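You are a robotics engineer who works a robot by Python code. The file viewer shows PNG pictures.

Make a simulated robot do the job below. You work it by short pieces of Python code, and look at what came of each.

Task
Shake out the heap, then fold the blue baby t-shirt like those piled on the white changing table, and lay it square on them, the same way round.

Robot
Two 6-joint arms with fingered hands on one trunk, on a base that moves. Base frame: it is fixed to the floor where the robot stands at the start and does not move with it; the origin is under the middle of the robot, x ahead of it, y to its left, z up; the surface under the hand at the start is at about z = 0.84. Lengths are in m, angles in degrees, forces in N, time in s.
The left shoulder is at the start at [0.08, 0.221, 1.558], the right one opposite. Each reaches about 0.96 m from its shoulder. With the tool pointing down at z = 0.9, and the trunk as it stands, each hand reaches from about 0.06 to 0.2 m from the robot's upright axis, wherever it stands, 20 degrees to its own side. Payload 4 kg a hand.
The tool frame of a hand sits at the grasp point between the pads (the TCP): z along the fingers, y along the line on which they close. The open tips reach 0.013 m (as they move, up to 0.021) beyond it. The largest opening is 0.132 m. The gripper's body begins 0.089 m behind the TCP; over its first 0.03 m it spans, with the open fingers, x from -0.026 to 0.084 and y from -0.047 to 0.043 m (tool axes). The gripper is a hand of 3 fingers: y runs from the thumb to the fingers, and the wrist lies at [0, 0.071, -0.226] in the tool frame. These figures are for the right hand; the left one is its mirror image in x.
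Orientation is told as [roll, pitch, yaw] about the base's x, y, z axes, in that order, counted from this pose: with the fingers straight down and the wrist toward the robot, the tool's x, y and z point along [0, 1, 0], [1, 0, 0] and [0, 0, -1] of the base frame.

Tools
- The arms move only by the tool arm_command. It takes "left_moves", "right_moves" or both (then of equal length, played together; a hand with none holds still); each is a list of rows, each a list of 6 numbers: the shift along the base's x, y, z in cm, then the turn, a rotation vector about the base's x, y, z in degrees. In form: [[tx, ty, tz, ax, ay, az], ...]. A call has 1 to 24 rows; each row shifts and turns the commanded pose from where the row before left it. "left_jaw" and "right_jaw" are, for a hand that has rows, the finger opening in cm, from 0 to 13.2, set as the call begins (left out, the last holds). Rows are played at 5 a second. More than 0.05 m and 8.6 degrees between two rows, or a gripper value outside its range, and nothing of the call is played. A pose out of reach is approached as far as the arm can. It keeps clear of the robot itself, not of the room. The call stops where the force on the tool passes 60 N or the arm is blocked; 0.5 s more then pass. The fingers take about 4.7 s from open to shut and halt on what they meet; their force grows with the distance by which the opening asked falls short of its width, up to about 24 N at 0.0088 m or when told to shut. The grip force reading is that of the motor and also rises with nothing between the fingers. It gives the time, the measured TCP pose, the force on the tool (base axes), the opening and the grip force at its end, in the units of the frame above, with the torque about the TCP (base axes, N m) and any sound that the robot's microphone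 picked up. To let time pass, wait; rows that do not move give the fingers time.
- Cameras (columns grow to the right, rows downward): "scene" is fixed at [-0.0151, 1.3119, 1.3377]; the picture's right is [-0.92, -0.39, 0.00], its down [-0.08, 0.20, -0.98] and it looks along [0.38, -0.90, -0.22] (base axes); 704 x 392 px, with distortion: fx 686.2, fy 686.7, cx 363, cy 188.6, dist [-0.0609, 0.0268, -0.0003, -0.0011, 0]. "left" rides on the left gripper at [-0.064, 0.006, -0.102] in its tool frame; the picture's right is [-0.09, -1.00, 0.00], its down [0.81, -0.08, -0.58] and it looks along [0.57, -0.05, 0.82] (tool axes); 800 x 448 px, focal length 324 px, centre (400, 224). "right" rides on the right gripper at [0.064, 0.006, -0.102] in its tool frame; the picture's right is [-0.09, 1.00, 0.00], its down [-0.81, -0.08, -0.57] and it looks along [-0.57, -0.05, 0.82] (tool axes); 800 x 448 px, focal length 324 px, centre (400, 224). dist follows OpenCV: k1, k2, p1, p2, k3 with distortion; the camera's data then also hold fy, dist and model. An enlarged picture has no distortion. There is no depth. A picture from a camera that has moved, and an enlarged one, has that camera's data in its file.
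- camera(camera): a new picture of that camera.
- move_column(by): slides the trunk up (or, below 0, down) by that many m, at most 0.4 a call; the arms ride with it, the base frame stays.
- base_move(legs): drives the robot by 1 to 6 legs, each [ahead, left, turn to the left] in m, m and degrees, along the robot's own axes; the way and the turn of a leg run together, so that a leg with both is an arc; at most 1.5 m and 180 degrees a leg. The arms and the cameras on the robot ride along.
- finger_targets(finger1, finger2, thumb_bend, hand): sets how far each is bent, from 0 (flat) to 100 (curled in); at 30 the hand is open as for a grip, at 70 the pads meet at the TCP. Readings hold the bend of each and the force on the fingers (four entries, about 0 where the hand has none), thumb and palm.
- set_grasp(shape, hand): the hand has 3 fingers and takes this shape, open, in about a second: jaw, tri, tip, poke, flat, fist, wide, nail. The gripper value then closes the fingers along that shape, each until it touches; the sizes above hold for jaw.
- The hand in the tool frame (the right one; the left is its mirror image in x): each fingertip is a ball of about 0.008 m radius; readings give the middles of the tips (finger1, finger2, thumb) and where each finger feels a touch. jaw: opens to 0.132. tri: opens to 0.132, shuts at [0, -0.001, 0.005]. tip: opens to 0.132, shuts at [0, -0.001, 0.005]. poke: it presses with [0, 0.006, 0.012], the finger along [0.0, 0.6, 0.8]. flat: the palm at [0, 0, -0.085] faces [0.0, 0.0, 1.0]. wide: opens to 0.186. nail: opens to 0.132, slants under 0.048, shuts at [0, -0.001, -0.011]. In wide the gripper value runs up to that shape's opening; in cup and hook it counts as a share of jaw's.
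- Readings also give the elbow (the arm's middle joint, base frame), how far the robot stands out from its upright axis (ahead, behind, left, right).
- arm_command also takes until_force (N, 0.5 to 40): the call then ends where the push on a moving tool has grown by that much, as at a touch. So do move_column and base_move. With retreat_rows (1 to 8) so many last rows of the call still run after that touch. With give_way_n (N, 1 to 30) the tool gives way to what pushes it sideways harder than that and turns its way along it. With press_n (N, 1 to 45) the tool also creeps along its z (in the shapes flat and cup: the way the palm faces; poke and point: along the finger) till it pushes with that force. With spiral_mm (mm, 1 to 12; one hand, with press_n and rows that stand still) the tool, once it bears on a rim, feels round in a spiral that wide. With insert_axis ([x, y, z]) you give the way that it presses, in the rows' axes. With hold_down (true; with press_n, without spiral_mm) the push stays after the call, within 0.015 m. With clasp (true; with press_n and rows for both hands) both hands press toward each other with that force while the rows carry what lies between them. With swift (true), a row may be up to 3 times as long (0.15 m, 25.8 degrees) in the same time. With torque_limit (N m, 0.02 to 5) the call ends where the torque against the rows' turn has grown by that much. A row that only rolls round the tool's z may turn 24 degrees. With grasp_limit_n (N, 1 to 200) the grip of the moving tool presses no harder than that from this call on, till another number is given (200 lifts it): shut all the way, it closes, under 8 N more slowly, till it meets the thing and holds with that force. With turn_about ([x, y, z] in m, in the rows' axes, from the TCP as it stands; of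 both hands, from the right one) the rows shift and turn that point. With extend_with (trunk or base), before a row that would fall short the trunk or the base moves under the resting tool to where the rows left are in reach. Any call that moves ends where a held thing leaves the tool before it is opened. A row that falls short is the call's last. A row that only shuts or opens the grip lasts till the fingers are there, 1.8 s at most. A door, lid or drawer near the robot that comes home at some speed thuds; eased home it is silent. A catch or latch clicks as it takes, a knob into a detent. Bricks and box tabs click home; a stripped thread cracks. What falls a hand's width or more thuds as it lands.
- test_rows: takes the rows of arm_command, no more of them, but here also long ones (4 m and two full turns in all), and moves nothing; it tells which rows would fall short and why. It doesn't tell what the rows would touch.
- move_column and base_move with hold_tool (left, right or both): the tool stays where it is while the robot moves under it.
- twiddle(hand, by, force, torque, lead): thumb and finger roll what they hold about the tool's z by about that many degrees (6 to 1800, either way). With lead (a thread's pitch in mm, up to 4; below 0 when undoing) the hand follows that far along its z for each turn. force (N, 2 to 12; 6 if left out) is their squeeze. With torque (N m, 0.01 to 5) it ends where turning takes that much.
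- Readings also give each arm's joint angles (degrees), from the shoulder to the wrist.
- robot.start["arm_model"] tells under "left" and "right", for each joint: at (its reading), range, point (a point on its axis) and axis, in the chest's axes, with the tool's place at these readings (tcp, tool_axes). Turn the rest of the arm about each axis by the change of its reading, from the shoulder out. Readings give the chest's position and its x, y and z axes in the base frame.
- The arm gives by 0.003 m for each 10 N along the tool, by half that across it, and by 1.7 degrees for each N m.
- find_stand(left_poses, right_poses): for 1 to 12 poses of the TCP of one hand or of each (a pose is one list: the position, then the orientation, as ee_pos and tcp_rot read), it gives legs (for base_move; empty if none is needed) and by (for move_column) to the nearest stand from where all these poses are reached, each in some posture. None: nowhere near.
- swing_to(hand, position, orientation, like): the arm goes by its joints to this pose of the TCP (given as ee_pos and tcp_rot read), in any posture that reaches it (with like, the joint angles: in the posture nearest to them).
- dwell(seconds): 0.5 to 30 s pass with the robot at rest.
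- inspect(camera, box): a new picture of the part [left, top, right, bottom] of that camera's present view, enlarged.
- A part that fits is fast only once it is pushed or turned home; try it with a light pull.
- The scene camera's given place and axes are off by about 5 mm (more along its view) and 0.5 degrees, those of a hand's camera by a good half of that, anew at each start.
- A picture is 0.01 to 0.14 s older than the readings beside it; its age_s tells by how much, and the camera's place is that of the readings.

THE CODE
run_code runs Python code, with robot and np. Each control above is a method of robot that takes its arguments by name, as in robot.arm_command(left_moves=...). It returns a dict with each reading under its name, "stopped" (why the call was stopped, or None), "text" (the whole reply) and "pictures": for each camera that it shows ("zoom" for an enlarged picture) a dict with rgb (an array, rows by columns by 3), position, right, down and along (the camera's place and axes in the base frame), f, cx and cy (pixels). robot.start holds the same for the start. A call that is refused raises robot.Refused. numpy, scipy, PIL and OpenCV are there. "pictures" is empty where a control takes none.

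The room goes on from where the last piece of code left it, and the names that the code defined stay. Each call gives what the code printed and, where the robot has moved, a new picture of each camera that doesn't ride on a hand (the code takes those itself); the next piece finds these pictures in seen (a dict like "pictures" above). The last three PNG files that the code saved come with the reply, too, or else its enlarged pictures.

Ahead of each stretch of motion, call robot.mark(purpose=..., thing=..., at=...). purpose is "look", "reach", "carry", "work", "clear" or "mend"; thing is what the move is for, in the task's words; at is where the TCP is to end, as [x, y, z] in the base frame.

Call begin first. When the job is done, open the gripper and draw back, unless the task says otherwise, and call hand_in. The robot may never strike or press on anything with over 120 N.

Request:
begin()

```text
The code runs in /workdir/runs/start0.
clock: 0.0
left_ee_pos: [0.6005, 0.2213, 0.9419]
left_tcp_rot: [0.0, 0.1, 0.0]
left_force: [0.0, 0.0, 0.0]
left_ft_torque: [0.0, 0.0, 0.0]
left_finger_gap: 0.1319
left_grasp_force: 0.0
left_shape: jaw
left_bend: [30.0, 30.0, 30.0]
left_finger forces: [0.0, 0.1, 0.0, 0.0, 0.0, 0.1]
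left_fingertips: [[-0.012, 0.0745, 0.0052], [0.012, 0.0744, 0.0052], [-0.0001, -0.0748, 0.0043]]
left_joint angles: [0.0, 38.9, 0.0, 37.0, 0.0, -115.7, 0.0]
left_elbow: [0.345, 0.221, 1.29]
right_ee_pos: [0.6011, -0.2209, 0.9427]
right_tcp_rot: [-0.2, 0.0, 0.2]
right_force: [0.0, 0.0, 0.0]
right_ft_torque: [0.0, 0.0, 0.0]
right_finger_gap: 0.1319
right_grasp_force: 0.0
right_shape: jaw
right_bend: [30.0, 30.0, 30.0]
right_finger forces: [0.0, 0.1, 0.0, 0.0, 0.0, 0.1]
right_fingertips: [[0.0117, 0.0743, 0.0053], [-0.0118, 0.0743, 0.0045], [-0.0001, -0.0749, 0.0051]]
right_joint angles: [-0.1, 38.8, 0.0, 37.3, -0.2, -115.8, -0.1]
right_elbow: [0.345, -0.22, 1.29]
trunk travel left (down, up): [-0.811, 0.029]
robot x, y, heading: [0.0001, 0.0006, 0.2]
stands out: [0.73, 0.29, 0.29, 0.29]
chest position: [0.0056, -0.0, 1.5583]
chest axes: [[1.0, 0.0, -0.0036], [0.0, 1.0, 0.0], [0.0036, 0.0, 1.0]]
at 0 s; pictures: scene
```

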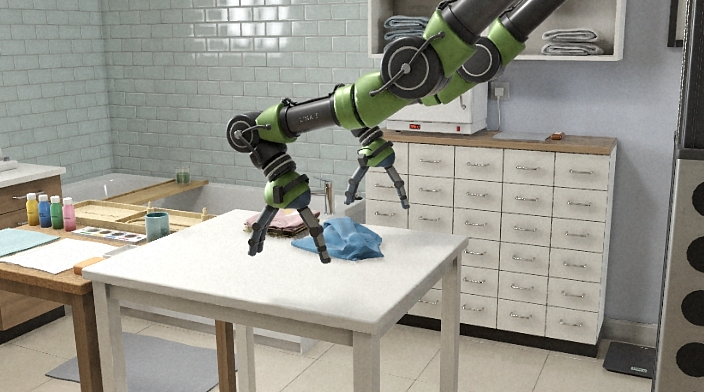

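```python
from PIL import Image
import os
print(robot.start.keys())
def save(p,name,scale=1):
    im=Image.fromarray(p['rgb'])
    if scale!=1: im=im.resize((int(im.width*scale),int(im.height*scale)),Image.LANCZOS)
    im.save(name)
L=robot.camera(camera='left')['pictures']['left']; R=robot.camera(camera='right')['pictures']['right']
Z=robot.inspect(camera='scene',box=[220,180,420,292])['pictures']['zoom']
save(L,'l.png',1.5);save(R,'r.png',1.5);save(Z,'z.png')
for p in (L,R,Z): print({k:(v if k!='rgb' else v.shape) for k,v in p.items()})
print(robot.start['arm_model'])
```

```text
dict_keys(['stopped', 'text', 'clock', 'left_ee_pos', 'left_tcp_rot', 'left_force', 'left_ft_torque', 'left_finger_gap', 'left_grasp_force', 'left_shape', 'left_bend', 'left_finger forces', 'left_fingertips', 'left_joint angles', 'left_elbow', 'right_ee_pos', 'right_tcp_rot', 'right_force', 'right_ft_torque', 'right_finger_gap', 'right_grasp_force', 'right_shape', 'right_bend', 'right_finger forces', 'right_fingertips', 'right_joint angles', 'right_elbow', 'trunk travel left (down, up)', 'robot x, y, heading', 'stands out', 'chest position', 'chest axes', 'pictures', 'arm_model'])
{'position': array([0.6055, 0.1571, 1.0437]), 'right': array([-0.9957, -0.0936,  0.0013]), 'down': array([-0.0758,  0.814 ,  0.5759]), 'along': array([-0.055 ,  0.5732, -0.8175]), 'f': 324.0, 'cx': 400.0, 'cy': 224.0, 'age_s': 0.031, 'rgb': (448, 800, 3)}
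{'position': array([ 0.6064, -0.1561,  1.0437]), 'right': array([ 9.96e-01, -8.94e-02,  5.00e-04]), 'down': array([-0.0734, -0.8133,  0.5773]), 'along': array([-0.0511, -0.5749, -0.8165]), 'f': 324.0, 'cx': 400.0, 'cy': 224.0, 'age_s': 0.022, 'rgb': (448, 800, 3)}
{'position': array([-0.0151,  1.3119,  1.3377]), 'right': array([-0.9205, -0.3908,  0.    ]), 'down': array([-0.0848,  0.1997, -0.9762]), 'along': array([ 0.3815, -0.8985, -0.217 ]), 'f': 2386.0, 'cx': 502.0, 'cy': 29.7, 'age_s': 0.046, 'rgb': (390, 704, 3)}
{'left': {'at': [0.03, 38.86, 0.0, 37.01, -0.04, -115.74, 0.01], 'range': [[-107.0, 107.0], [-66.0, 124.0], [0.0, 0.0], [2.0, 147.0], [-164.0, 164.0], [-115.0, 115.0], [-172.0, 172.0]], 'point': [[0.074, 0.2208, 0.104], [0.0744, 0.2208, 0.0004], [0.1453, 0.2209, -0.0869], [0.3402, 0.221, -0.2668], [0.4373, 0.221, -0.33], [0.6631, 0.2211, -0.3859], [0.6184, 0.2211, -0.4398]], 'axis': [[-0.0036, 0.0, 1.0], [0.0005, -1.0, 0.0], [0.0, 0.0, 0.0], [0.0005, -1.0, 0.0], [-0.9706, -0.0005, 0.2405], [0.0004, -1.0, -0.0006], [0.6381, -0.0002, 0.7699]], 'slides': [False, False, False, False, False, False, False], 'tcp': [0.5937, 0.2213, -0.6119], 'tool_axes': [[-0.0005, 1.0, 0.0007], [1.0, 0.0005, 0.0061], [0.0061, 0.0007, -1.0]]}, 'right': {'at': [-0.08, 38.81, 0.0, 37.28, -0.2, -115.84, -0.05], 'range': [[-107.0, 107.0], [-66.0, 124.0], [0.0, 0.0], [2.0, 147.0], [-164.0, 164.0], [-115.0, 115.0], [-172.0, 172.0]], 'point': [[0.074, -0.2208, 0.104], [0.0744, -0.2208, 0.0004], [0.1452, -0.2207, -0.087], [0.34, -0.2205, -0.2671], [0.4373, -0.2203, -0.3299], [0.6632, -0.22, -0.385], [0.6186, -0.2203, -0.439]], 'axis': [[0.0036, 0.0, -1.0], [0.0013, -1.0, 0.0], [0.0, 0.0, 0.0], [0.0013, -1.0, 0.0], [0.9715, 0.0013, -0.237], [0.0022, -1.0, 0.0033], [-0.6368, -0.0039, -0.771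]], 'slides': [False, False, False, False, False, False, False], 'tcp': [0.5943, -0.2209, -0.6111], 'tool_axes': [[-0.0028, 1.0, -0.0027], [1.0, 0.0029, 0.0078], [0.0078, -0.0027, -1.0]]}}
at 0 s; pictures: l.png, r.png, z.png
```

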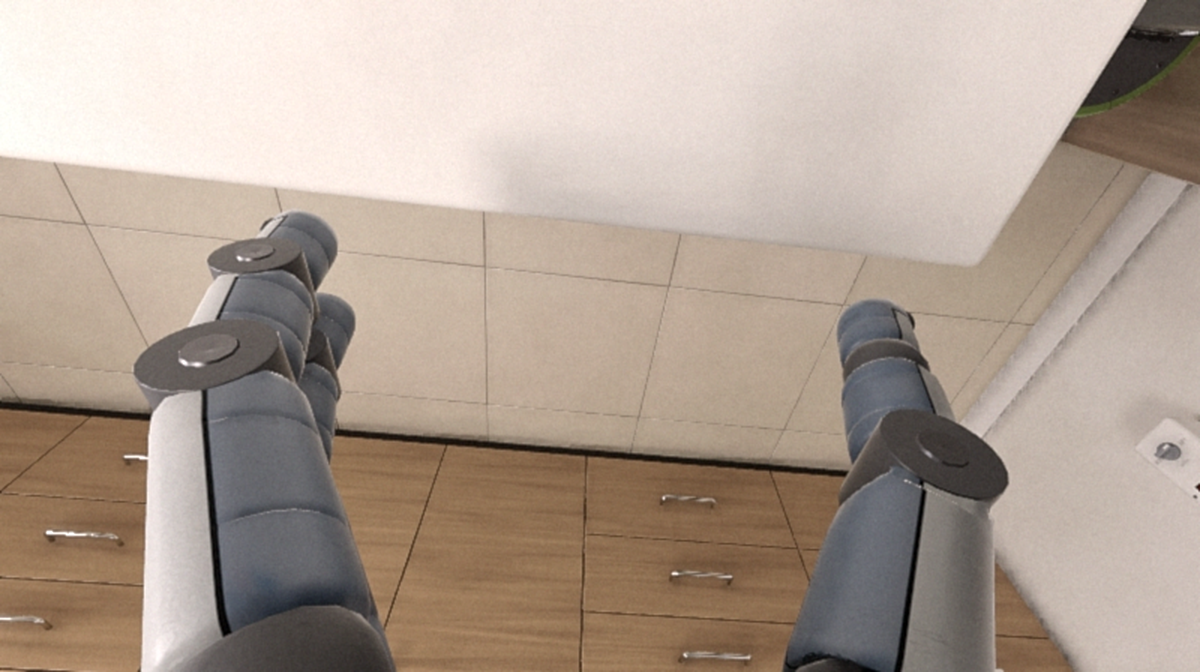

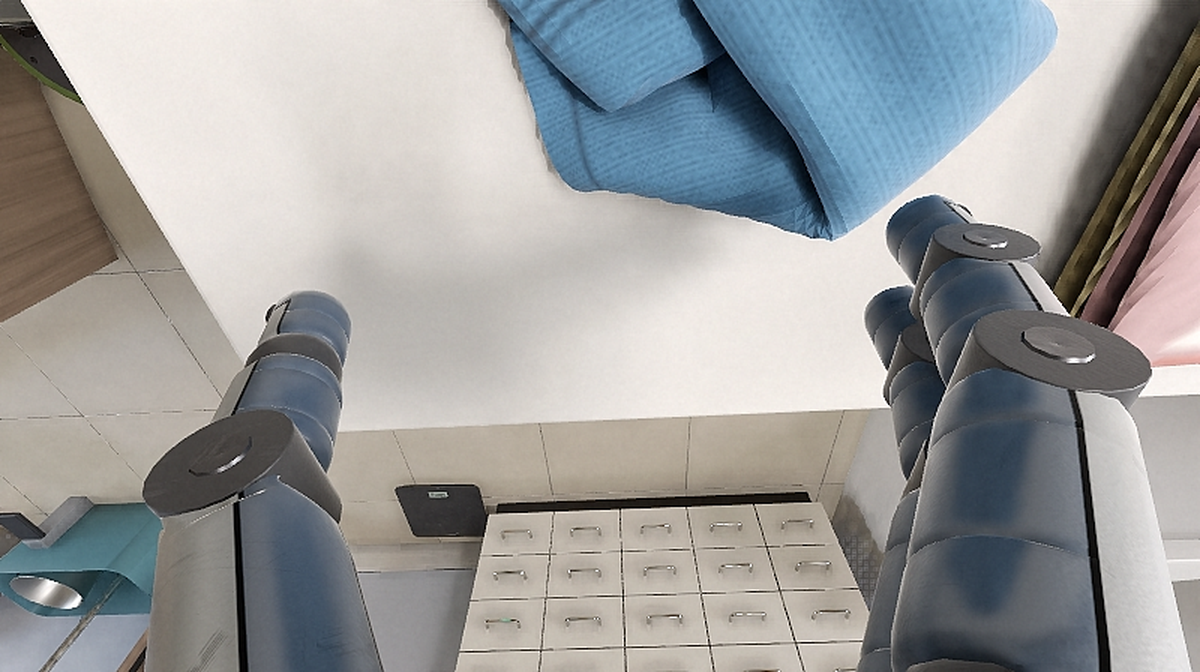

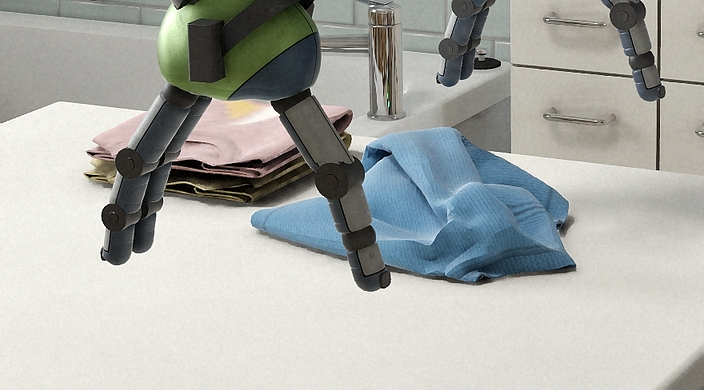

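```python
import cv2
from scipy.spatial.transform import Rotation as Rot
S=robot.camera(camera='scene')['pictures']['scene']
print({k:(v if k!='rgb' else v.shape) for k,v in S.items()})
def ray(p,u,v):
    fy=p.get('fy',p['f'])
    if 'dist' in p:
        K=np.array([[p['f'],0,p['cx']],[0,fy,p['cy']],[0,0,1.]])
        x,y=cv2.undistortPoints(np.array([[[u,v]]],float),K,np.array(p['dist'],float))[0,0]
    else: x,y=(u-p['cx'])/p['f'],(v-p['cy'])/fy
    d=x*np.array(p['right'])+y*np.array(p['down'])+np.array(p['along'])
    return d/np.linalg.norm(d)
def hit(p,u,v,z=0.84):
    d=ray(p,u,v);o=np.array(p['position']);return o+d*(z-o[2])/d[2]
def proj(p,X):
    X=np.asarray(X,float);D=X-np.array(p['position'])
    w=D@np.array(p['along']);x=D@np.array(p['right'])/w;y=D@np.array(p['down'])/w
    if 'dist' in p:
        k1,k2,p1,p2,k3=p['dist'];r2=x*x+y*y;c=1+k1*r2+k2*r2*r2+k3*r2**3
        x,y=x*c+2*p1*x*y+p2*(r2+2*x*x),y*c+p1*(r2+2*y*y)+2*p2*x*y
    u=x*p['f']+p['cx'];v=y*p.get('fy',p['f'])+p['cy']
    u=np.where(w>0,u,-1e4)
    return np.stack([u,v],-1)
def tri(obs):
    A=np.zeros((3,3));b=np.zeros(3)
    for p,u,v in obs:
        d=ray(p,u,v);M=np.eye(3)-np.outer(d,d);A+=M;b+=M@np.array(p['position'])
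    X=np.linalg.solve(A,b)
    return X,[np.round(proj(p,X)-[u,v],1) for p,u,v in obs]
def ortho(p,name=None,z=0.84,xr=(0.35,1.1),yr=(-0.45,0.45),s=1300,grid=True):
    # top view: up=+x, left=+y
    H=int((xr[1]-xr[0])*s);W=int((yr[1]-yr[0])*s)
    xs=xr[1]-np.arange(H)/s;ys=yr[1]-np.arange(W)/s
    X,Y=np.meshgrid(xs,ys,indexing='ij')
    uv=proj(p,np.stack([X,Y,np.full_like(X,z)],-1)).astype(np.float32)
    im=cv2.remap(p['rgb'],uv[...,0],uv[...,1],cv2.INTER_CUBIC)
    if grid:
        ov=im.copy()
        for x in np.arange(np.ceil(xr[0]*20)/20,xr[1],0.05):
            r=int(round((xr[1]-x)*s));cv2.line(ov,(0,r),(W,r),(255,0,0),1);cv2.putText(im,'%.2f'%x,(2,r-2),0,0.45,(255,0,0),1);cv2.putText(ov,'%.2f'%x,(2,r-2),0,0.45,(255,0,0),1)
        for y in np.arange(np.ceil(yr[0]*20)/20,yr[1],0.05):
            c=int(round((yr[1]-y)*s));cv2.line(ov,(c,0),(c,H),(255,0,0),1);cv2.putText(im,'%.2f'%y,(c+2,12),0,0.45,(255,0,0),1);cv2.putText(ov,'%.2f'%y,(c+2,12),0,0.45,(255,0,0),1)
        im=cv2.addWeighted(im,0.7,ov,0.3,0)
    if name: Image.fromarray(im).save(name)
    return im
for uv in [(82,270),(376,324),(469,238),(238,209)]: print(hit(S,*uv))
print(hit(L,978/1.5,265/1.5),hit(L,0,157/1.5),hit(L,1143/1.5,0))
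print(hit(R,340/1.5,431/1.5),hit(R,870/1.5,409/1.5),hit(R,20/1.5,0),hit(R,240/1.5,355/1.5))
Z2=robot.inspect(camera='scene',box=[236,195,346,257])['pictures']['zoom']
save(Z2,'z.png',1.6)
ortho(R,'r.png')
Z3=robot.inspect(camera='scene',box=[60,170,490,392])['pictures']['zoom']
ortho(Z3,'s.png',xr=(0.3,1.2),yr=(-0.55,0.5),s=1000);
```

```text
{'position': array([-0.0151,  1.3119,  1.3377]), 'right': array([-0.9205, -0.3908,  0.    ]), 'down': array([-0.0848,  0.1997, -0.9762]), 'along': array([ 0.3815, -0.8985, -0.217 ]), 'f': 686.2, 'cx': 363.0, 'cy': 188.6, 'fy': 686.7, 'dist': array([-0.0609,  0.0268, -0.0003, -0.0011,  0.    ]), 'model': 'radial', 'age_s': 0.046, 'rgb': (392, 704, 3)}
[1.10545249 0.24892601 0.84      ]
[0.40640361 0.26004913 0.84      ]
[ 0.38816932 -0.32399967  0.84      ]
[ 1.09111148 -0.34925753  0.84      ]
[0.42040594 0.24338249 0.84      ] [0.84297059 0.23393054 0.84      ] [0.41842983 0.14130609 0.84      ]
[ 0.43326814 -0.35462893  0.84      ] [ 0.74355964 -0.36460849  0.84      ] [ 0.40725922 -0.14034407  0.84      ] [ 0.4033549  -0.29470544  0.84      ]
at 0 s; pictures: z.png, r.png, s.png
```

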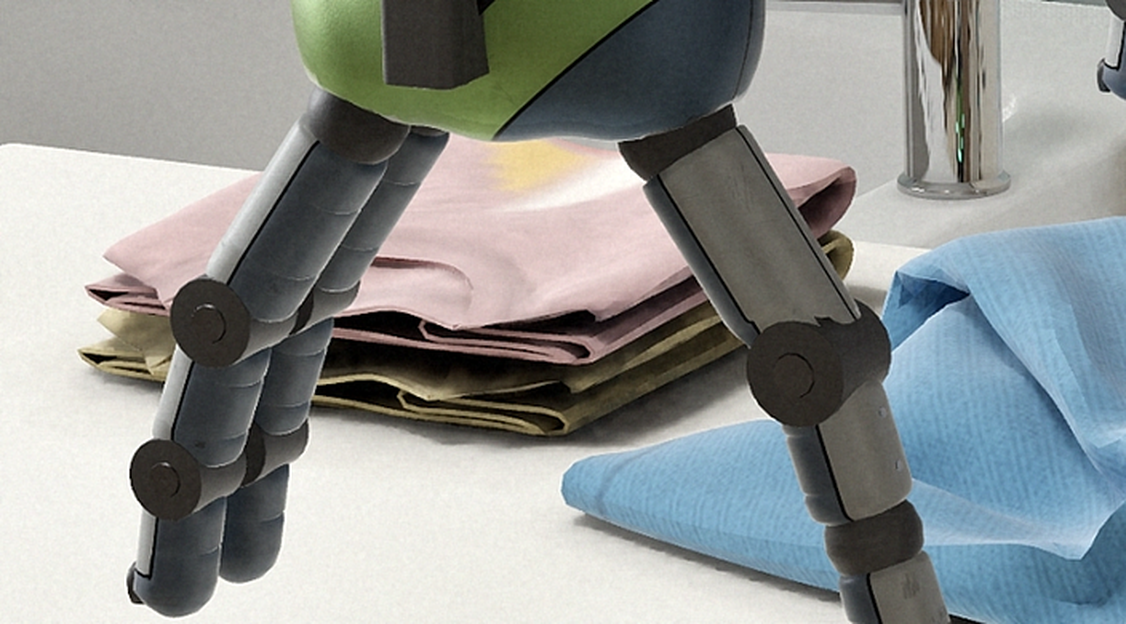

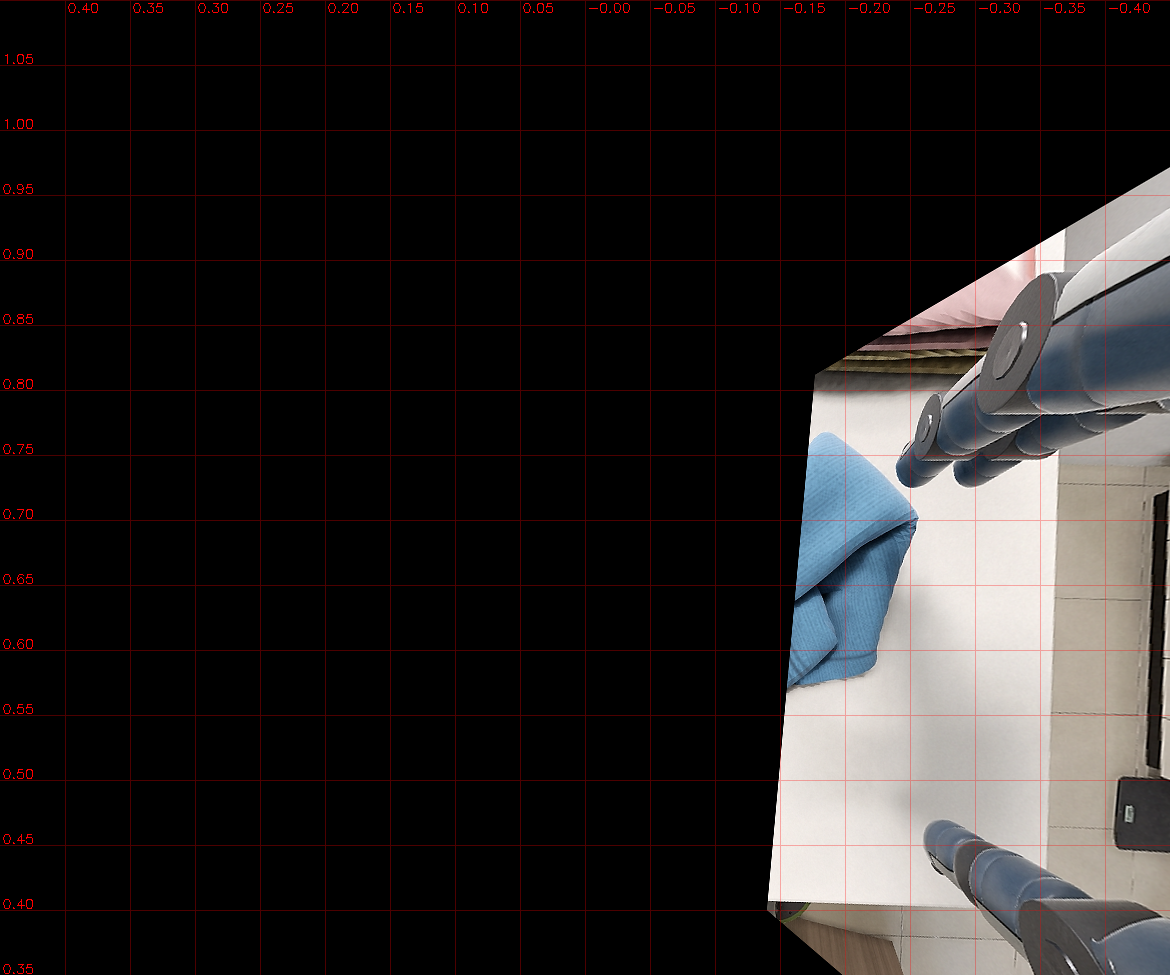

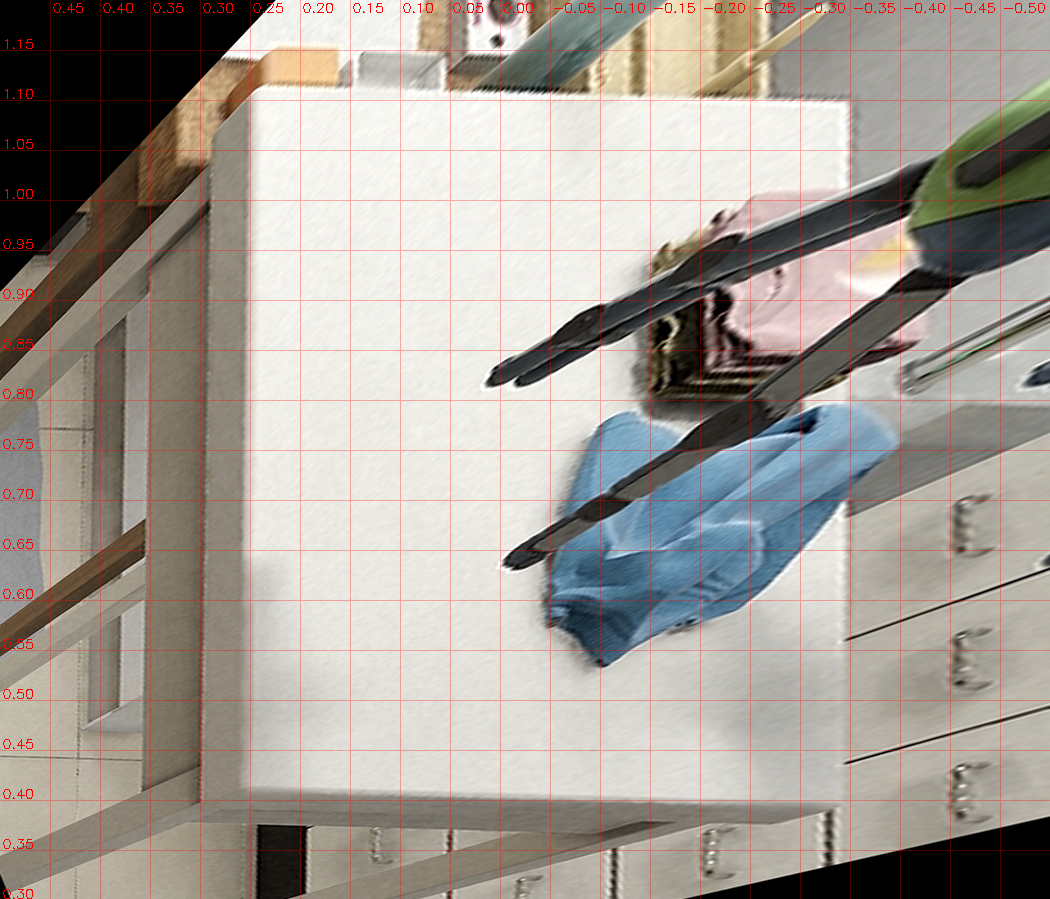

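```python
AM=robot.start['arm_model']
R0=np.array([[0,1,0],[1,0,0],[0,0,-1.]]).T
def rpy2R(r): return Rot.from_euler('xyz',r,degrees=True).as_matrix()@R0
def R2rpy(R): return Rot.from_matrix(R@R0.T).as_euler('xyz',degrees=True)
ST=robot.start
def chest(st=None):
    st=st or ST
    return np.array(st['chest position']),np.array(st['chest axes']).T
def fk(h,q,st=None,dz=0,pts=False):
    m=AM[h];Rr=np.eye(3);t=np.zeros(3);P=[]
    for i in range(7):
        a=np.array(m['axis'][i]);p=np.array(m['point'][i])
        P.append(Rr@p+t)
        if np.linalg.norm(a)<.5: continue
        Ri=Rot.from_rotvec(a/np.linalg.norm(a)*np.radians(q[i]-m['at'][i])).as_matrix()
        t=t+Rr@(p-Ri@p);Rr=Rr@Ri
    c,C=chest(st);c=c+[0,0,dz]
    pos=c+C@(Rr@np.array(m['tcp'])+t);Rt=C@Rr@np.array(m['tool_axes']).T
    if pts: return pos,Rt,[c+C@p for p in P]
    return pos,Rt
from scipy.optimize import least_squares
IDX=[0,1,3,4,5,6]
def ik(h,pos,Rt,q0,st=None,dz=0,bound=True):
    rg=np.array(AM[h]['range'])[IDX]
    def f(x):
        q=np.zeros(7);q[IDX]=x;p,Rr=fk(h,q,st,dz)
        return np.r_[(p-pos)*100,Rot.from_matrix(Rr@Rt.T).as_rotvec()*20]
    x0=np.clip(np.array(q0,float)[IDX],rg[:,0]+.01,rg[:,1]-.01)
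    s=least_squares(f,x0,bounds=(rg[:,0],rg[:,1]) if bound else (-np.inf,np.inf),x_scale=10,max_nfev=60)
    q=np.zeros(7);q[IDX]=s.x
    return q,np.linalg.norm(s.fun)
for h in('left','right'):
    p,Rr=fk(h,ST[h+'_joint angles']);print(p,R2rpy(Rr))
np.set_printoptions(precision=3,suppress=True,linewidth=160)
q0=ST['right_joint angles']
for pos in [(0.6,-0.15,0.85),(0.6,-0.15,1.05),(0.6,-0.15,1.25),(0.45,-0.15,0.85),(0.78,-0.15,0.85),(0.88,-0.2,0.89)]:
    for sg in (1,-1):
        q=q0;out=[]
        for yaw in range(0,181,30):
            q,e=ik('right',np.array(pos),rpy2R([0,0,sg*yaw]),q)
            out.append('%d:%s%s'%(sg*yaw,np.round(q[4:]).astype(int),'' if e<0.1 else ' X%.1f'%e))
        print(pos,' '.join(out))
```

```text
[0.59762327 0.22084862 0.94453078] [-0.0050775  -0.2132437   0.00072496]
[ 0.59787084 -0.22063973  0.94500969] [-0.12285083 -0.2903218   0.22232526]
(0.6, -0.15, 0.85) 0:[  4 -90   6] X3.1 30:[-13 -89 -16] X2.9 60:[-28 -82 -36] X1.9 90:[-41 -72 -55] X0.2 120:[-52 -53 -70] X1.6 150:[-56 -36 -93] X3.6 180:[ -25  -16 -149] X4.7
(0.6, -0.15, 0.85) 0:[  4 -90   6] X3.1 -30:[ 21 -86  26] X2.4 -60:[ 35 -77  46] X1.1 -90:[ 48 -61  61] X0.6 -120:[ 55 -45  81] X2.7 -150:[ 49 -25 113] X4.3 -180:[ 12 -13 172] X5.2
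(0.6, -0.15, 1.05) 0:[   5 -114    7] X3.8 30:[ -13 -113  -20] X4.1 60:[ -28 -106  -44] X5.3 90:[-39 -95 -68] X7.2 120:[-42 -81 -91] X9.5 150:[ -35  -65 -121] X11.7 180:[  -9  -54 -166] X13.0
(0.6, -0.15, 1.05) 0:[   5 -114    7] X3.8 -30:[  22 -110   33] X4.6 -60:[  35 -101   57] X6.2 -90:[ 42 -88  80] X8.4 -120:[ 40 -73 106] X10.7 -150:[ 24 -58 142] X12.6 -180:[ 10 -53 172] X13.6
(0.6, -0.15, 1.25) 0:[   6 -115   13] X14.1 30:[ -17 -115  -34] X13.3 60:[ -32 -115  -62] X11.1 90:[ -41 -115  -82] X11.3 120:[ -40 -101 -107] X13.6 150:[ -29  -88 -135] X15.7 180:[  -7  -80 -170] X16.8
(0.6, -0.15, 1.25) 0:[   6 -115   13] X14.1 -30:[  25 -115   50] X12.1 -60:[  37 -115   73] X10.7 -90:[  42 -108   95] X12.5 -120:[ 36 -94 121] X14.7 -150:[ 19 -83 152] X16.4 -180:[  7 -79 172] X17.5
(0.45, -0.15, 0.85) 0:[   6 -114   10] 30:[ -11 -113  -17] 60:[ -27 -106  -42] 90:[-37 -93 -66] 120:[-41 -76 -89] 150:[ -36  -55 -116] 180:[ -13  -40 -159]
(0.45, -0.15, 0.85) 0:[   6 -114   10] -30:[  23 -109   36] -60:[ 35 -97  59] -90:[ 41 -81  82] -120:[ 39 -61 108] -150:[ 22 -43 145] -180:[ 12 -36 172] X3.8
(0.78, -0.15, 0.85) 0:[  3 -76   4] X13.4 30:[-14 -74 -17] X13.1 60:[-31 -67 -36] X12.1 90:[-44 -56 -55] X10.5 120:[-54 -42 -73] X8.7 150:[-57 -25 -95] X7.2 180:[ -22   -9 -153] X6.5
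(0.78, -0.15, 0.85) 0:[  3 -76   4] X13.4 -30:[ 21 -72  24] X12.8 -60:[ 36 -63  44] X11.5 -90:[ 48 -51  62] X9.8 -120:[ 57 -35  80] X8.1 -150:[ 53 -18 108] X6.8 -180:[158   9  27] X6.5
(0.88, -0.2, 0.89) 0:[  1 -73   1] X17.9 30:[-17 -70 -20] X17.6 60:[-33 -63 -39] X16.4 90:[-46 -51 -58] X14.8 120:[-56 -36 -76] X13.1 150:[-57 -20 -99] X11.8 180:[ -11   -8 -167] X11.3
(0.88, -0.2, 0.89) 0:[  1 -73   1] X17.9 -30:[ 19 -70  22] X17.5 -60:[ 35 -62  41] X16.3 -90:[ 48 -50  59] X14.6 -120:[ 56 -35  78] X13.0 -150:[ 56 -19 102] X11.7 -180:[  9  -7 172] X11.3
at 0 s; pictures: none, as the robot has not moved
```

```python
def rv(a,th):
    K=np.array([[0,-a[2],a[1]],[a[2],0,-a[0]],[-a[1],a[0],0]]);return np.eye(3)+np.sin(th)*K+(1-np.cos(th))*K@K
def orth(M):
    U,_,V=np.linalg.svd(M);return U@V
_M={h:dict(a=[np.array(a)/max(np.linalg.norm(a),1e-9) for a in AM[h]['axis']],p=[np.array(p) for p in AM[h]['point']],at=np.array(AM[h]['at']),tcp=np.array(AM[h]['tcp']),T=orth(np.array(AM[h]['tool_axes']).T),rg=np.array(AM[h]['range'])) for h in AM}
def fkj(h,q,c,C):
    m=_M[h];Rr=C.copy();t=c.copy();P=[];A=[]
    for i in IDX:
        a=m['a'][i];p=m['p'][i];P.append(Rr@p+t);A.append(Rr@a)
        Ri=rv(a,np.radians(q[i]-m['at'][i]));t=t+Rr@(p-Ri@p);Rr=Rr@Ri
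    pos=Rr@m['tcp']+t;P=np.array(P);A=np.array(A)
    J=np.vstack([np.cross(A,pos-P).T,A.T])
    return pos,Rr@m['T'],J,P
def ik(h,pos,Rt,q0,c=None,C=None,it=60):
    if c is None: c,C=chest()
    if C is None: C=np.eye(3)
    C=orth(C);rg=_M[h]['rg'].copy();rg[3,0]=16
    q=np.clip(np.array(q0,float),rg[:,0],rg[:,1]);W=np.array([1,1,1,.2,.2,.2])
    for k in range(it):
        p,Rr,J,P=fkj(h,q,np.array(c,float),C)
        e=np.r_[pos-p,Rot.from_matrix(Rt@Rr.T).as_rotvec()]*W
        if np.linalg.norm(e)<2e-4: break
        Jw=J*W[:,None];free=np.ones(6,bool)
        for _ in range(3):
            Jf=Jw*free;d=np.degrees(Jf.T@np.linalg.solve(Jf@Jf.T+2e-4*np.eye(6),e))
            bad=((q[IDX]<=rg[IDX,0])&(d<0))|((q[IDX]>=rg[IDX,1])&(d>0))
            if not (bad&free).any(): break
            free&=~bad
        d*=min(1,15/max(np.abs(d).max(),1e-9));q[IDX]+=d;q=np.clip(q,rg[:,0],rg[:,1])
    return q,np.linalg.norm(e)*100
c0=np.array(ST['chest position'])
for dz in (0,-0.1,-0.2):
  for yaw in (0,90,-90,135,-135):
    print('dz',dz,'yaw',yaw)
    for z in (0.85,0.95,1.05,1.15,1.25):
        s=''
        for x in np.arange(0.2,0.86,0.05):
            q,e=ik('right',np.array([x,-0.15,z]),rpy2R([0,0,yaw]),[0,30,0,60,-40*np.sign(yaw),-80,-yaw*0.8],c0+[0,0,dz])
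            s+=' %4d'%q[5] if e<0.1 else '    .'
        print('  z',z,s)
print('x      ',''.join(' %4.2f'%x for x in np.arange(0.2,0.86,0.05)))
```

```text
dz 0 yaw 0
  z 0.85  -112    .    .    .    . -113 -108    .    .    .    .    .    .    .
  z 0.95     .    .    .    .    .    .    .    . -114    .    .    .    .    .
  z 1.05     .    .    .    .    .    .    .    .    .    .    .    .    .    .
  z 1.15     .    .    .    .    .    .    .    .    .    .    .    .    .    .
  z 1.25     .    .    .    .    .    .    .    .    .    .    .    .    .    .
dz 0 yaw 90
  z 0.85  -105 -102 -100  -97  -95  -93  -89  -84    .    .    .    .    .    .
  z 0.95     .    . -113 -111 -109 -106 -104 -100  -96  -89    .    .    .    .
  z 1.05     .    .    .    .    .    .    . -113 -109 -104  -96    .    .    .
  z 1.15     .    .    .    .    .    .    .    .    .    . -109  -99    .    .
  z 1.25     .    .    .    .    .    .    .    .    .    .    . -110    .    .
dz 0 yaw -90
  z 0.85   -74  -77  -79  -80  -81  -80  -79  -76  -70    .    .    .    .    .
  z 0.95   -85  -88  -91  -93  -93  -93  -93  -91  -88  -83    .    .    .    .
  z 1.05   -97 -101 -104 -106 -106 -106 -105 -103 -100  -97  -91    .    .    .
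  z 1.15     .    .    .    .    .    .    . -114 -112 -108 -103  -95    .    .
  z 1.25     .    .    .    .    .    .    .    .    .    . -112 -105    .    .
dz 0 yaw 135
  z 0.85   -84  -77  -72  -69  -67  -65  -63  -60  -55  -45    .    .    .    .
  z 0.95   -96  -89  -84  -82  -80  -78  -77  -74  -71  -67  -60    .    .    .
  z 1.05  -109 -101  -98  -95  -94  -92  -90  -88  -84  -81  -75  -68    .    .
  z 1.15     .    . -113 -111 -108 -106 -104 -101  -97  -93  -88  -81  -71    .
  z 1.25     .    .    .    .    .    .    . -113 -109 -104  -99  -92  -83    .
dz 0 yaw -135
  z 0.85   -33  -40  -45  -48  -50  -51  -50  -49  -46  -40    .    .    .    .
  z 0.95   -45  -52  -58  -61  -64  -65  -65  -65  -63  -59  -54    .    .    .
  z 1.05   -58  -67  -73  -77  -79  -80  -80  -79  -77  -74  -70  -63    .    .
  z 1.15     .    .    .  -95  -97  -97  -96  -94  -91  -87  -83  -77  -68    .
  z 1.25     .    .    .    .    . -114 -111 -108 -104  -99  -94  -88  -80    .
dz -0.1 yaw 0
  z 0.85     .    .    .    .    .    .    .    . -114    .    .    .    .    .
  z 0.95     .    .    .    .    .    .    .    .    .    .    .    .    .    .
  z 1.05     .    .    .    .    .    .    .    .    .    .    .    .    .    .
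  z 1.15     .    .    .    .    .    .    .    .    .    .    .    .    .    .
  z 1.25     .    .    .    .    .    .    .    .    .    .    .    .    .    .
dz -0.1 yaw 90
  z 0.85     .    . -113 -111 -109 -106 -104 -100  -96  -89    .    .    .    .
  z 0.95     .    .    .    .    .    .    . -113 -109 -104  -96    .    .    .
  z 1.05     .    .    .    .    .    .    .    .    .    . -109  -99    .    .
  z 1.15     .    .    .    .    .    .    .    .    .    .    . -110    .    .
  z 1.25     .    .    .    .    .    .    .    .    .    .    .    .    .    .
dz -0.1 yaw -90
  z 0.85   -85  -88  -91  -93  -93  -93  -93  -91  -88  -83    .    .    .    .
  z 0.95   -97 -101 -104 -106 -106 -106 -105 -103 -100  -97  -91    .    .    .
  z 1.05     .    .    .    .    .    .    . -114 -112 -108 -103  -95    .    .
  z 1.15     .    .    .    .    .    .    .    .    .    . -112 -105    .    .
  z 1.25     .    .    .    .    .    .    .    .    .    .    . -112  -98    .
dz -0.1 yaw 135
  z 0.85   -96  -89  -84  -82  -80  -78  -77  -74  -71  -67  -60    .    .    .
  z 0.95  -109 -101  -98  -95  -94  -92  -90  -88  -84  -81  -75  -68    .    .
  z 1.05     .    . -113 -111 -108 -106 -104 -101  -97  -93  -88  -81  -71    .
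  z 1.15     .    .    .    .    .    .    . -113 -109 -104  -99  -92  -83    .
  z 1.25     .    .    .    .    .    .    .    .    . -113 -107 -100  -91    .
dz -0.1 yaw -135
  z 0.85   -45  -52  -58  -61  -64  -65  -65  -65  -63  -59  -54    .    .    .
  z 0.95   -58  -67  -73  -77  -79  -80  -80  -79  -77  -74  -70  -63    .    .
  z 1.05     .    .    .  -95  -97  -97  -96  -94  -91  -87  -83  -77  -68    .
  z 1.15     .    .    .    .    . -114 -111 -108 -104  -99  -94  -88  -80    .
  z 1.25     .    .    .    .    .    .    .    .    . -110 -104  -97  -89  -71
dz -0.2 yaw 0
  z 0.85     .    .    .    .    .    .    .    .    .    .    .    .    .    .
  z 0.95     .    .    .    .    .    .    .    .    .    .    .    .    .    .
  z 1.05     .    .    .    .    .    .    .    .    .    .    .    .    .    .
  z 1.15     .    .    .    .    .    .    .    .    .    .    .    .    .    .
  z 1.25     .    .    .    .    .    .    .    .    .    .    .    .    .    .
dz -0.2 yaw 90
  z 0.85     .    .    .    .    .    .    . -113 -109 -104  -96    .    .    .
  z 0.95     .    .    .    .    .    .    .    .    .    . -109  -99    .    .
  z 1.05     .    .    .    .    .    .    .    .    .    .    . -110    .    .
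  z 1.15     .    .    .    .    .    .    .    .    .    .    .    .    .    .
  z 1.25     .    .    .    .    .    .    .    .    .    .    .    .    .    .
dz -0.2 yaw -90
  z 0.85   -97 -101 -104 -106 -106 -106 -105 -103 -100  -97  -91    .    .    .
  z 0.95     .    .    .    .    .    .    . -114 -112 -108 -103  -95    .    .
  z 1.05     .    .    .    .    .    .    .    .    .    . -112 -105    .    .
  z 1.15     .    .    .    .    .    .    .    .    .    .    . -112  -98    .
  z 1.25     .    .    .    .    .    .    .    .    .    .    .    .    .    .
dz -0.2 yaw 135
  z 0.85  -109 -101  -98  -95  -94  -92  -90  -88  -84  -81  -75  -68    .    .
  z 0.95     .    . -113 -111 -108 -106 -104 -101  -97  -93  -88  -81  -71    .
  z 1.05     .    .    .    .    .    .    . -113 -109 -104  -99  -92  -83    .
  z 1.15     .    .    .    .    .    .    .    .    . -113 -107 -100  -91    .
  z 1.25     .    .    .    .    .    .    .    .    .    . -114 -106  -96    .
dz -0.2 yaw -135
  z 0.85   -58  -67  -73  -77  -79  -80  -80  -79  -77  -74  -70  -63    .    .
  z 0.95     .    .    .  -95  -97  -97  -96  -94  -91  -87  -83  -77  -68    .
  z 1.05     .    .    .    .    . -114 -111 -108 -104  -99  -94  -88  -80    .
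  z 1.15     .    .    .    .    .    .    .    .    . -110 -104  -97  -89  -71
  z 1.25     .    .    .    .    .    .    .    .    .    . -111 -104  -94    .
x        0.20 0.25 0.30 0.35 0.40 0.45 0.50 0.55 0.60 0.65 0.70 0.75 0.80 0.85
at 0 s; pictures: none, as the robot has not moved
```

```python
from scipy.spatial.transform import Slerp
from scipy.interpolate import CubicSpline, PchipInterpolator
def ori(yaw,tilt=0,az=0):
    # yaw about z, then fingers lean by tilt toward azimuth az (0=+x, 90=+y)
    ax=np.array([np.sin(np.radians(az)),-np.cos(np.radians(az)),0])
    return rv(ax,np.radians(tilt))@rv(np.array([0,0,1.]),np.radians(yaw))@R0
cur=dict(ST)
def upd(r):
    global cur
    for k,v in r.items():
        if k not in('pictures','text'): cur[k]=v
    return r
def pose(h): return np.array(cur[h+'_ee_pos'],float),rpy2R(cur[h+'_tcp_rot'])
def show(r):
    upd(r)
    print('t',r.get('clock'),'stopped',r.get('stopped'))
    for h in('left','right'):
        if h+'_ee_pos' in r: print(h,np.array(r[h+'_ee_pos']),r[h+'_tcp_rot'],'F',r[h+'_force'],'gap',r[h+'_finger_gap'],'grip',r[h+'_grasp_force'],'ff',r[h+'_finger forces'],'q',r[h+'_joint angles'])
    return r
def rows_from(start,poses):
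    p,Rr=start;out=[]
    for q,Q in poses:
        out.append([float(v) for v in np.r_[(np.array(q)-p)*100,np.degrees(Rot.from_matrix(Q@Rr.T).as_rotvec())]]);p,Rr=np.array(q),Q
    return out
def path(start,wps,n,ease=0.5,ts=None):
    W=[start]+[(np.array(p,float),Q) for p,Q in wps]
    if ts is None:
        d=[max(np.linalg.norm(W[i+1][0]-W[i][0])/0.05,np.degrees(Rot.from_matrix(W[i+1][1]@W[i][1].T).magnitude())/8.6,1e-3) for i in range(len(W)-1)]
        ts=np.r_[0,np.cumsum(d)]
    else: ts=np.r_[0,ts].astype(float)
    ts=ts/ts[-1]
    P=PchipInterpolator(ts,np.array([w[0] for w in W]));Sl=Slerp(ts,Rot.from_matrix(np.array([w[1] for w in W])))
    u=np.arange(1,n+1)/n;u=np.clip((1-ease)*u+ease*(0.5-0.5*np.cos(np.pi*u)),0,1)
    return [(P(t),Sl(t).as_matrix()) for t in u]
def plan(L=None,R=None,n=None,ease=0.4,ts=None,nmin=1,step=4.8):
    for m in ([n] if n else range(nmin,25)):
        kw={}
        for h,w in(('left',L),('right',R)):
            if w is not None: kw[h+'_moves']=rows_from(pose(h),path(pose(h),w,m,ease,ts))
        A=np.array(sum(kw.values(),[]))
        if np.linalg.norm(A[:,:3],axis=1).max()<=step and np.linalg.norm(A[:,3:],axis=1).max()<=8.5: return kw
    if n: print('rows too long');return kw
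    raise ValueError('too long')
def test(kw): 
    t=robot.test_rows(**kw)['text'];print(len(list(kw.values())[0]),'rows:',t)
def go(kw,**k): return show(robot.arm_command(**kw,**k))
kw=plan(L=[((0.55,0.14,1.10),ori(90,30))],R=[((0.55,-0.14,1.10),ori(-90,30))])
test(kw)
```

```text
14 rows: left hand would fall short: row 1, 2, 3, 4, 5, 6, 7, 8, 9, 10, 11, 12, 13, 14 (row 1: joint 5 at its end (1 is at the shoulder); short by 0.008 m and 4.0 degrees; another posture of the arm reaches the last pose; with extend_with the robot looks for a place from which the rows are in reach)
right hand would fall short: row 1, 2, 3, 4, 5, 6, 7, 8, 9, 10, 11, 12, 13, 14 (row 1: joint 5 at its end (1 is at the shoulder); short by 0.008 m and 4.0 degrees; another posture of the arm reaches the last pose; with extend_with the robot looks for a place from which the rows are in reach)
left fingertips at the last pose, as now bent (base frame): [[0.561, 0.214, 1.103], [0.54, 0.214, 1.091], [0.55, 0.065, 1.098]]
right fingertips at the last pose, as now bent (base frame): [[0.561, -0.214, 1.103], [0.54, -0.214, 1.091], [0.55, -0.065, 1.098]]
at 0 s; pictures: scene
```

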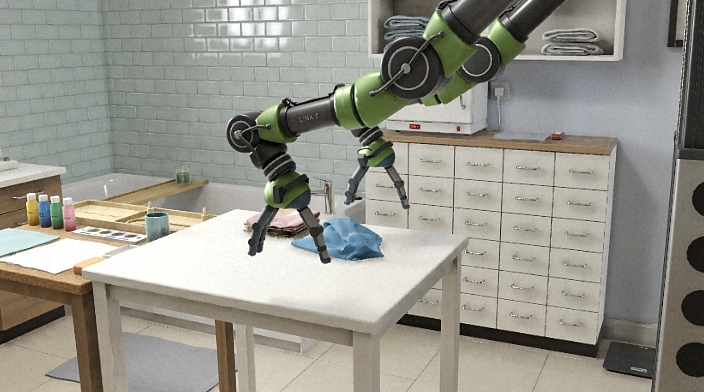

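```python
def chk(h,poses,q0=None,c=None,verbose=True):
    q=np.array(q0 if q0 is not None else cur[h+'_joint angles'],float)
    cc,C=chest(cur)
    if c is not None: cc=np.array(c)
    out=[]
    for p,Q in poses:
        q,e=ik(h,np.array(p),Q,q,cc,C);out.append(np.r_[q[IDX],e])
    out=np.array(out)
    if verbose: print(h);print(np.round(out,1))
    return out
wl=[((0.60,0.215,0.955),ori(10,18)),((0.55,0.14,1.10),ori(90,30))]
wr=[((0.60,-0.215,0.955),ori(-10,18)),((0.55,-0.14,1.10),ori(-90,30))]
kw=plan(L=wl,R=wr,ease=0.2)
test(kw);chk('right',path(pose('right'),wr,15));
```

```text
14 rows: left hand would fall short: row 1, 2, 3, 4, 5, 6, 7, 8, 9, 10, 11, 12, 13, 14 (row 1: joint 5 at its end (1 is at the shoulder); short by 0.003 m and 5.0 degrees; another posture of the arm reaches the last pose; with extend_with the robot looks for a place from which the rows are in reach)
right hand would fall short: row 1, 2, 3, 4, 5, 6, 7, 8, 9, 10, 11, 12, 13, 14 (row 1: joint 5 at its end (1 is at the shoulder); short by 0.003 m and 5.0 degrees; another posture of the arm reaches the last pose; with extend_with the robot looks for a place from which the rows are in reach)
left fingertips at the last pose, as now bent (base frame): [[0.561, 0.214, 1.103], [0.54, 0.214, 1.091], [0.55, 0.065, 1.098]]
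right fingertips at the last pose, as now bent (base frame): [[0.561, -0.214, 1.103], [0.54, -0.214, 1.091], [0.55, -0.065, 1.098]]
right
[[   0.2   36.2   42.2    1.2 -115.     1.6    0.2]
 [   0.4   31.1   52.     3.  -115.     4.     0.3]
 [   0.6   25.8   61.9    5.  -114.5    6.8    0. ]
 [   0.9   21.5   69.5    7.5 -112.3   10.6    0. ]
 [   1.8   20.1   72.6   12.9 -112.    17.3    0. ]
 [   2.6   18.3   76.5   18.6 -111.3   24.7    0. ]
 [   3.3   16.1   81.    24.2 -109.9   32.6    0. ]
 [   3.7   13.7   86.1   29.3 -107.9   40.9    0. ]
 [   3.7   11.    91.3   33.6 -105.1   49.3    0. ]
 [   3.4    8.4   96.6   37.  -101.8   57.3    0. ]
 [   2.8    5.9  101.7   39.2  -98.2   65.     0. ]
 [   1.9    3.7  106.3   40.3  -94.5   72.     0. ]
 [   0.7    1.8  110.4   40.5  -91.    78.3    0. ]
 [  -0.5    0.3  113.7   40.1  -88.    83.8    0. ]
 [  -1.6   -0.9  116.3   39.3  -85.6   88.2    0. ]]
at 0 s; pictures: scene
```

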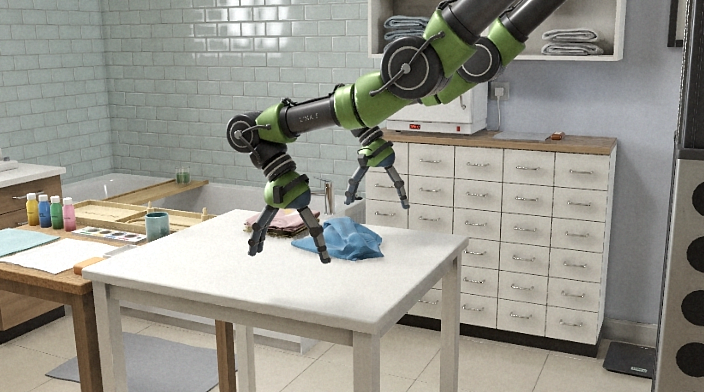

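```python
def test(kw):
    t=robot.test_rows(**kw)['text'];print(len(list(kw.values())[0]),'rows:',' | '.join(l for l in t.split('\n') if 'fingertips' not in l))
for w1 in [((0.66,-0.22,0.95),ori(-5,16)),((0.68,-0.22,0.96),ori(-10,22)),((0.63,-0.22,0.945),ori(-20,10))]:
    wr=[w1,((0.55,-0.14,1.10),ori(-90,30))]
    kw=plan(R=wr,ease=0.0);test(kw)
    print(np.round(chk('right',path(pose('right'),wr,len(kw['right_moves']),0),verbose=False)[:,4]))
test(dict(right_moves=[[0,0,0,0,0,0]]))
test(dict(right_moves=[[2,0,0,0,-8,0]]))
test(dict(right_moves=[[0,0,-2,0,0,0]]))
```

```text
13 rows: every row is in reach
[-108. -104. -105. -105. -106. -105. -104. -103. -101.  -98.  -94.  -90.  -86.]
13 rows: every row is in reach
[-108. -103. -101. -102. -102. -102. -102. -101.  -99.  -97.  -94.  -90.  -86.]
12 rows: every row is in reach
[-112. -110. -109. -108. -107. -106. -104. -102.  -99.  -95.  -90.  -86.]
1 rows: every row is in reach
1 rows: every row is in reach
1 rows: every row is in reach
at 0 s; pictures: scene
```

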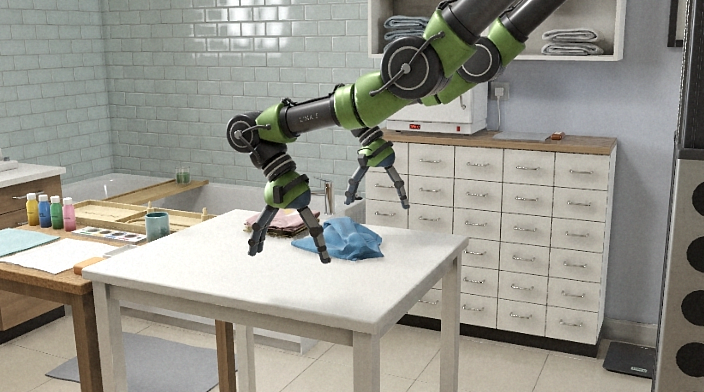

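```python
wl=[((0.64,0.215,0.955),ori(18,12)),((0.58,0.14,1.11),ori(90,30))]
wr=[((0.64,-0.215,0.955),ori(-18,12)),((0.58,-0.14,1.11),ori(-90,30))]
kw=plan(L=wl,R=wr,ease=0.2)
t=robot.test_rows(**kw)['text'];print(t[:200])
def cams():
    global L,R
    L=robot.camera(camera='left')['pictures']['left']; R=robot.camera(camera='right')['pictures']['right']
    return L,R
if 'short' not in t:
    robot.mark(purpose='reach',thing='heap (blue baby t-shirt)',at=[0.58,-0.14,1.11])
    go(kw)
    cams();save(L,'l.png',1.5);save(R,'r.png',1.5)
```

```text
every row is in reach
left fingertips at the last pose, as now bent (base frame): [[0.591, 0.214, 1.113], [0.57, 0.214, 1.101], [0.58, 0.065, 1.108]]
right fingertips at the last pose, as now bent (ba
t 4.1 stopped None
left [0.577 0.141 1.111] [-30.0, 0.0, 90.0] F [0.3, 0.1, -0.8] gap 0.1319 grip 0.1 ff [0.1, 0.0, 0.0, 0.1, 0.1, 0.1] q [-1.5, 3.4, 0.0, 113.6, 39.3, -86.8, 88.9]
right [ 0.578 -0.14   1.112] [30.2, 0.0, -90.0] F [-0.5, -0.7, -0.9] gap 0.1319 grip 0.1 ff [0.1, 0.0, 0.0, 0.1, 0.0, 0.1] q [-1.5, 3.3, 0.0, 113.7, 39.3, -86.7, 89.0]
at 4 s; pictures: scene, l.png, r.png
```

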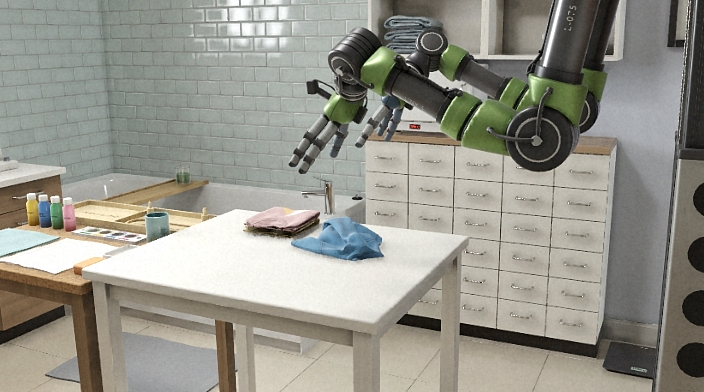

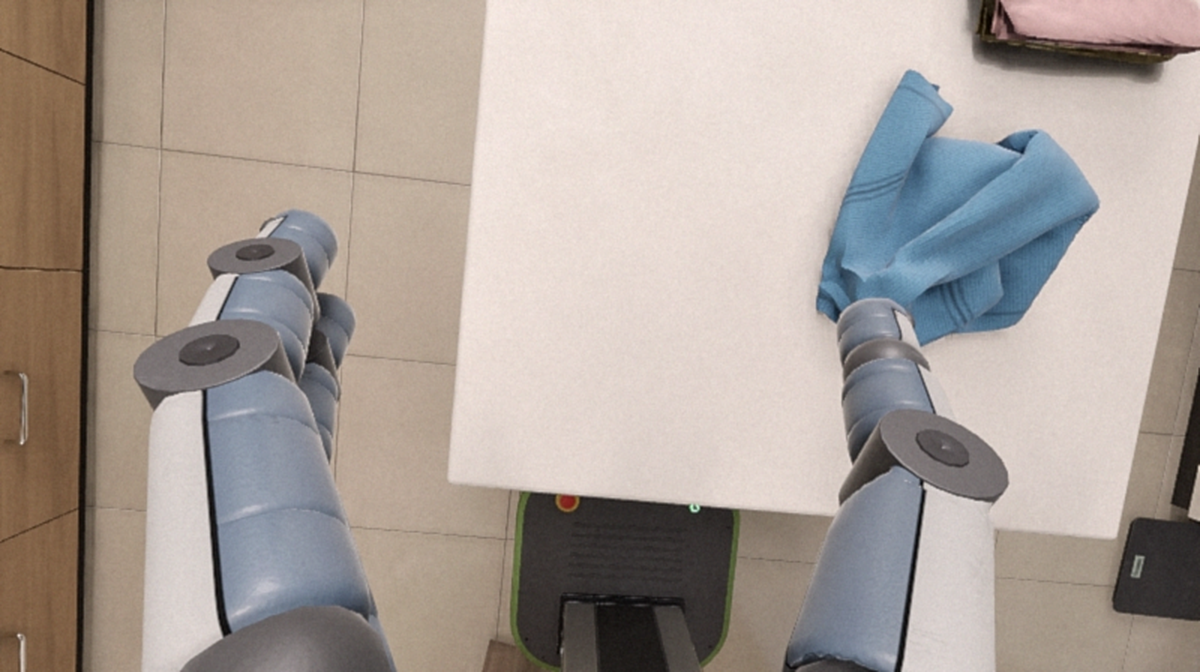

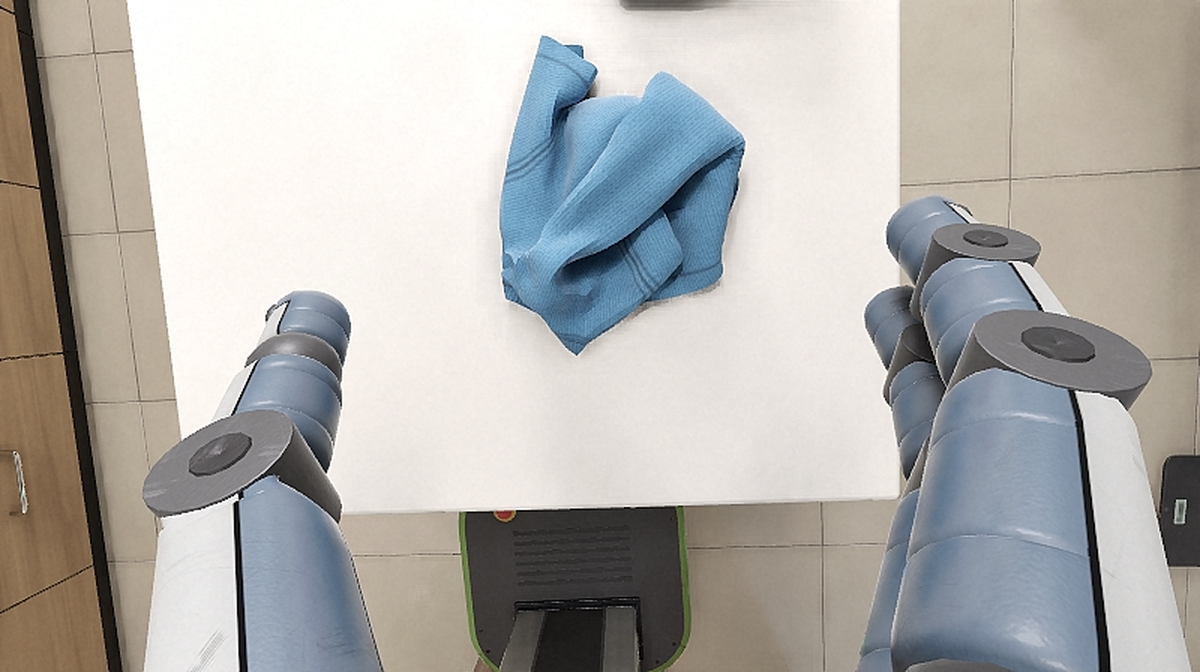

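```python
def zoom(cam,box,name=None,scale=1):
    p=robot.inspect(camera=cam,box=[int(b) for b in box])['pictures']['zoom']
    if name: save(p,name,scale)
    return p
L1,R1=L,R
ZR1=zoom('right',[300,10,530,250],'a.png',2);ZL1=zoom('left',[520,30,760,250],'b.png',2)
ZS1=zoom('scene',[238,195,338,251],'c.png',1.7)
print(ZR1['rgb'].shape,ZL1['rgb'].shape)
for z in (0.1,0.2,0.3): print(z,hit(R,460/1.5,530/1.5,z),hit(R,688/1.5,530/1.5,z),hit(R,577/1.5,600/1.5,z),hit(L,515/1.5,560/1.5,z),hit(L,738/1.5,540/1.5,z))
print(tri([(R,505/1.5,513/1.5),(L,567/1.5,502/1.5)]))
print(tri([(R,897/1.5,497/1.5),(L,1114/1.5,537/1.5)]))
print(tri([(R,516/1.5,602/1.5),(L,563/1.5,596/1.5)]))
```

```text
(448, 800, 3) (448, 800, 3)
0.1 [0.034 0.296 0.1  ] [ 0.003 -0.26   0.1  ] [-0.161  0.023  0.1  ] [-0.077  0.248  0.1  ] [ 0.004 -0.294  0.1  ]
0.2 [0.083 0.257 0.2  ] [ 0.054 -0.25   0.2  ] [-0.095  0.008  0.2  ] [-0.019  0.239  0.2  ] [ 0.055 -0.255  0.2  ]
0.3 [0.131 0.218 0.3  ] [ 0.105 -0.24   0.3  ] [-0.03  -0.007  0.3  ] [0.039 0.23  0.3  ] [ 0.106 -0.216  0.3  ]
(array([0.143, 0.135, 0.255]), [array([ 0. , -0.6]), array([-0.1,  0.6])])
(array([ 0.395, -0.362,  0.826]), [array([-0.4, -1.5]), array([0.4, 1.3])])
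(array([-0.053,  0.129,  0.264]), [array([-0. ,  0.6]), array([ 0. , -0.7])])
at 4 s; pictures: a.png, b.png, c.png
```

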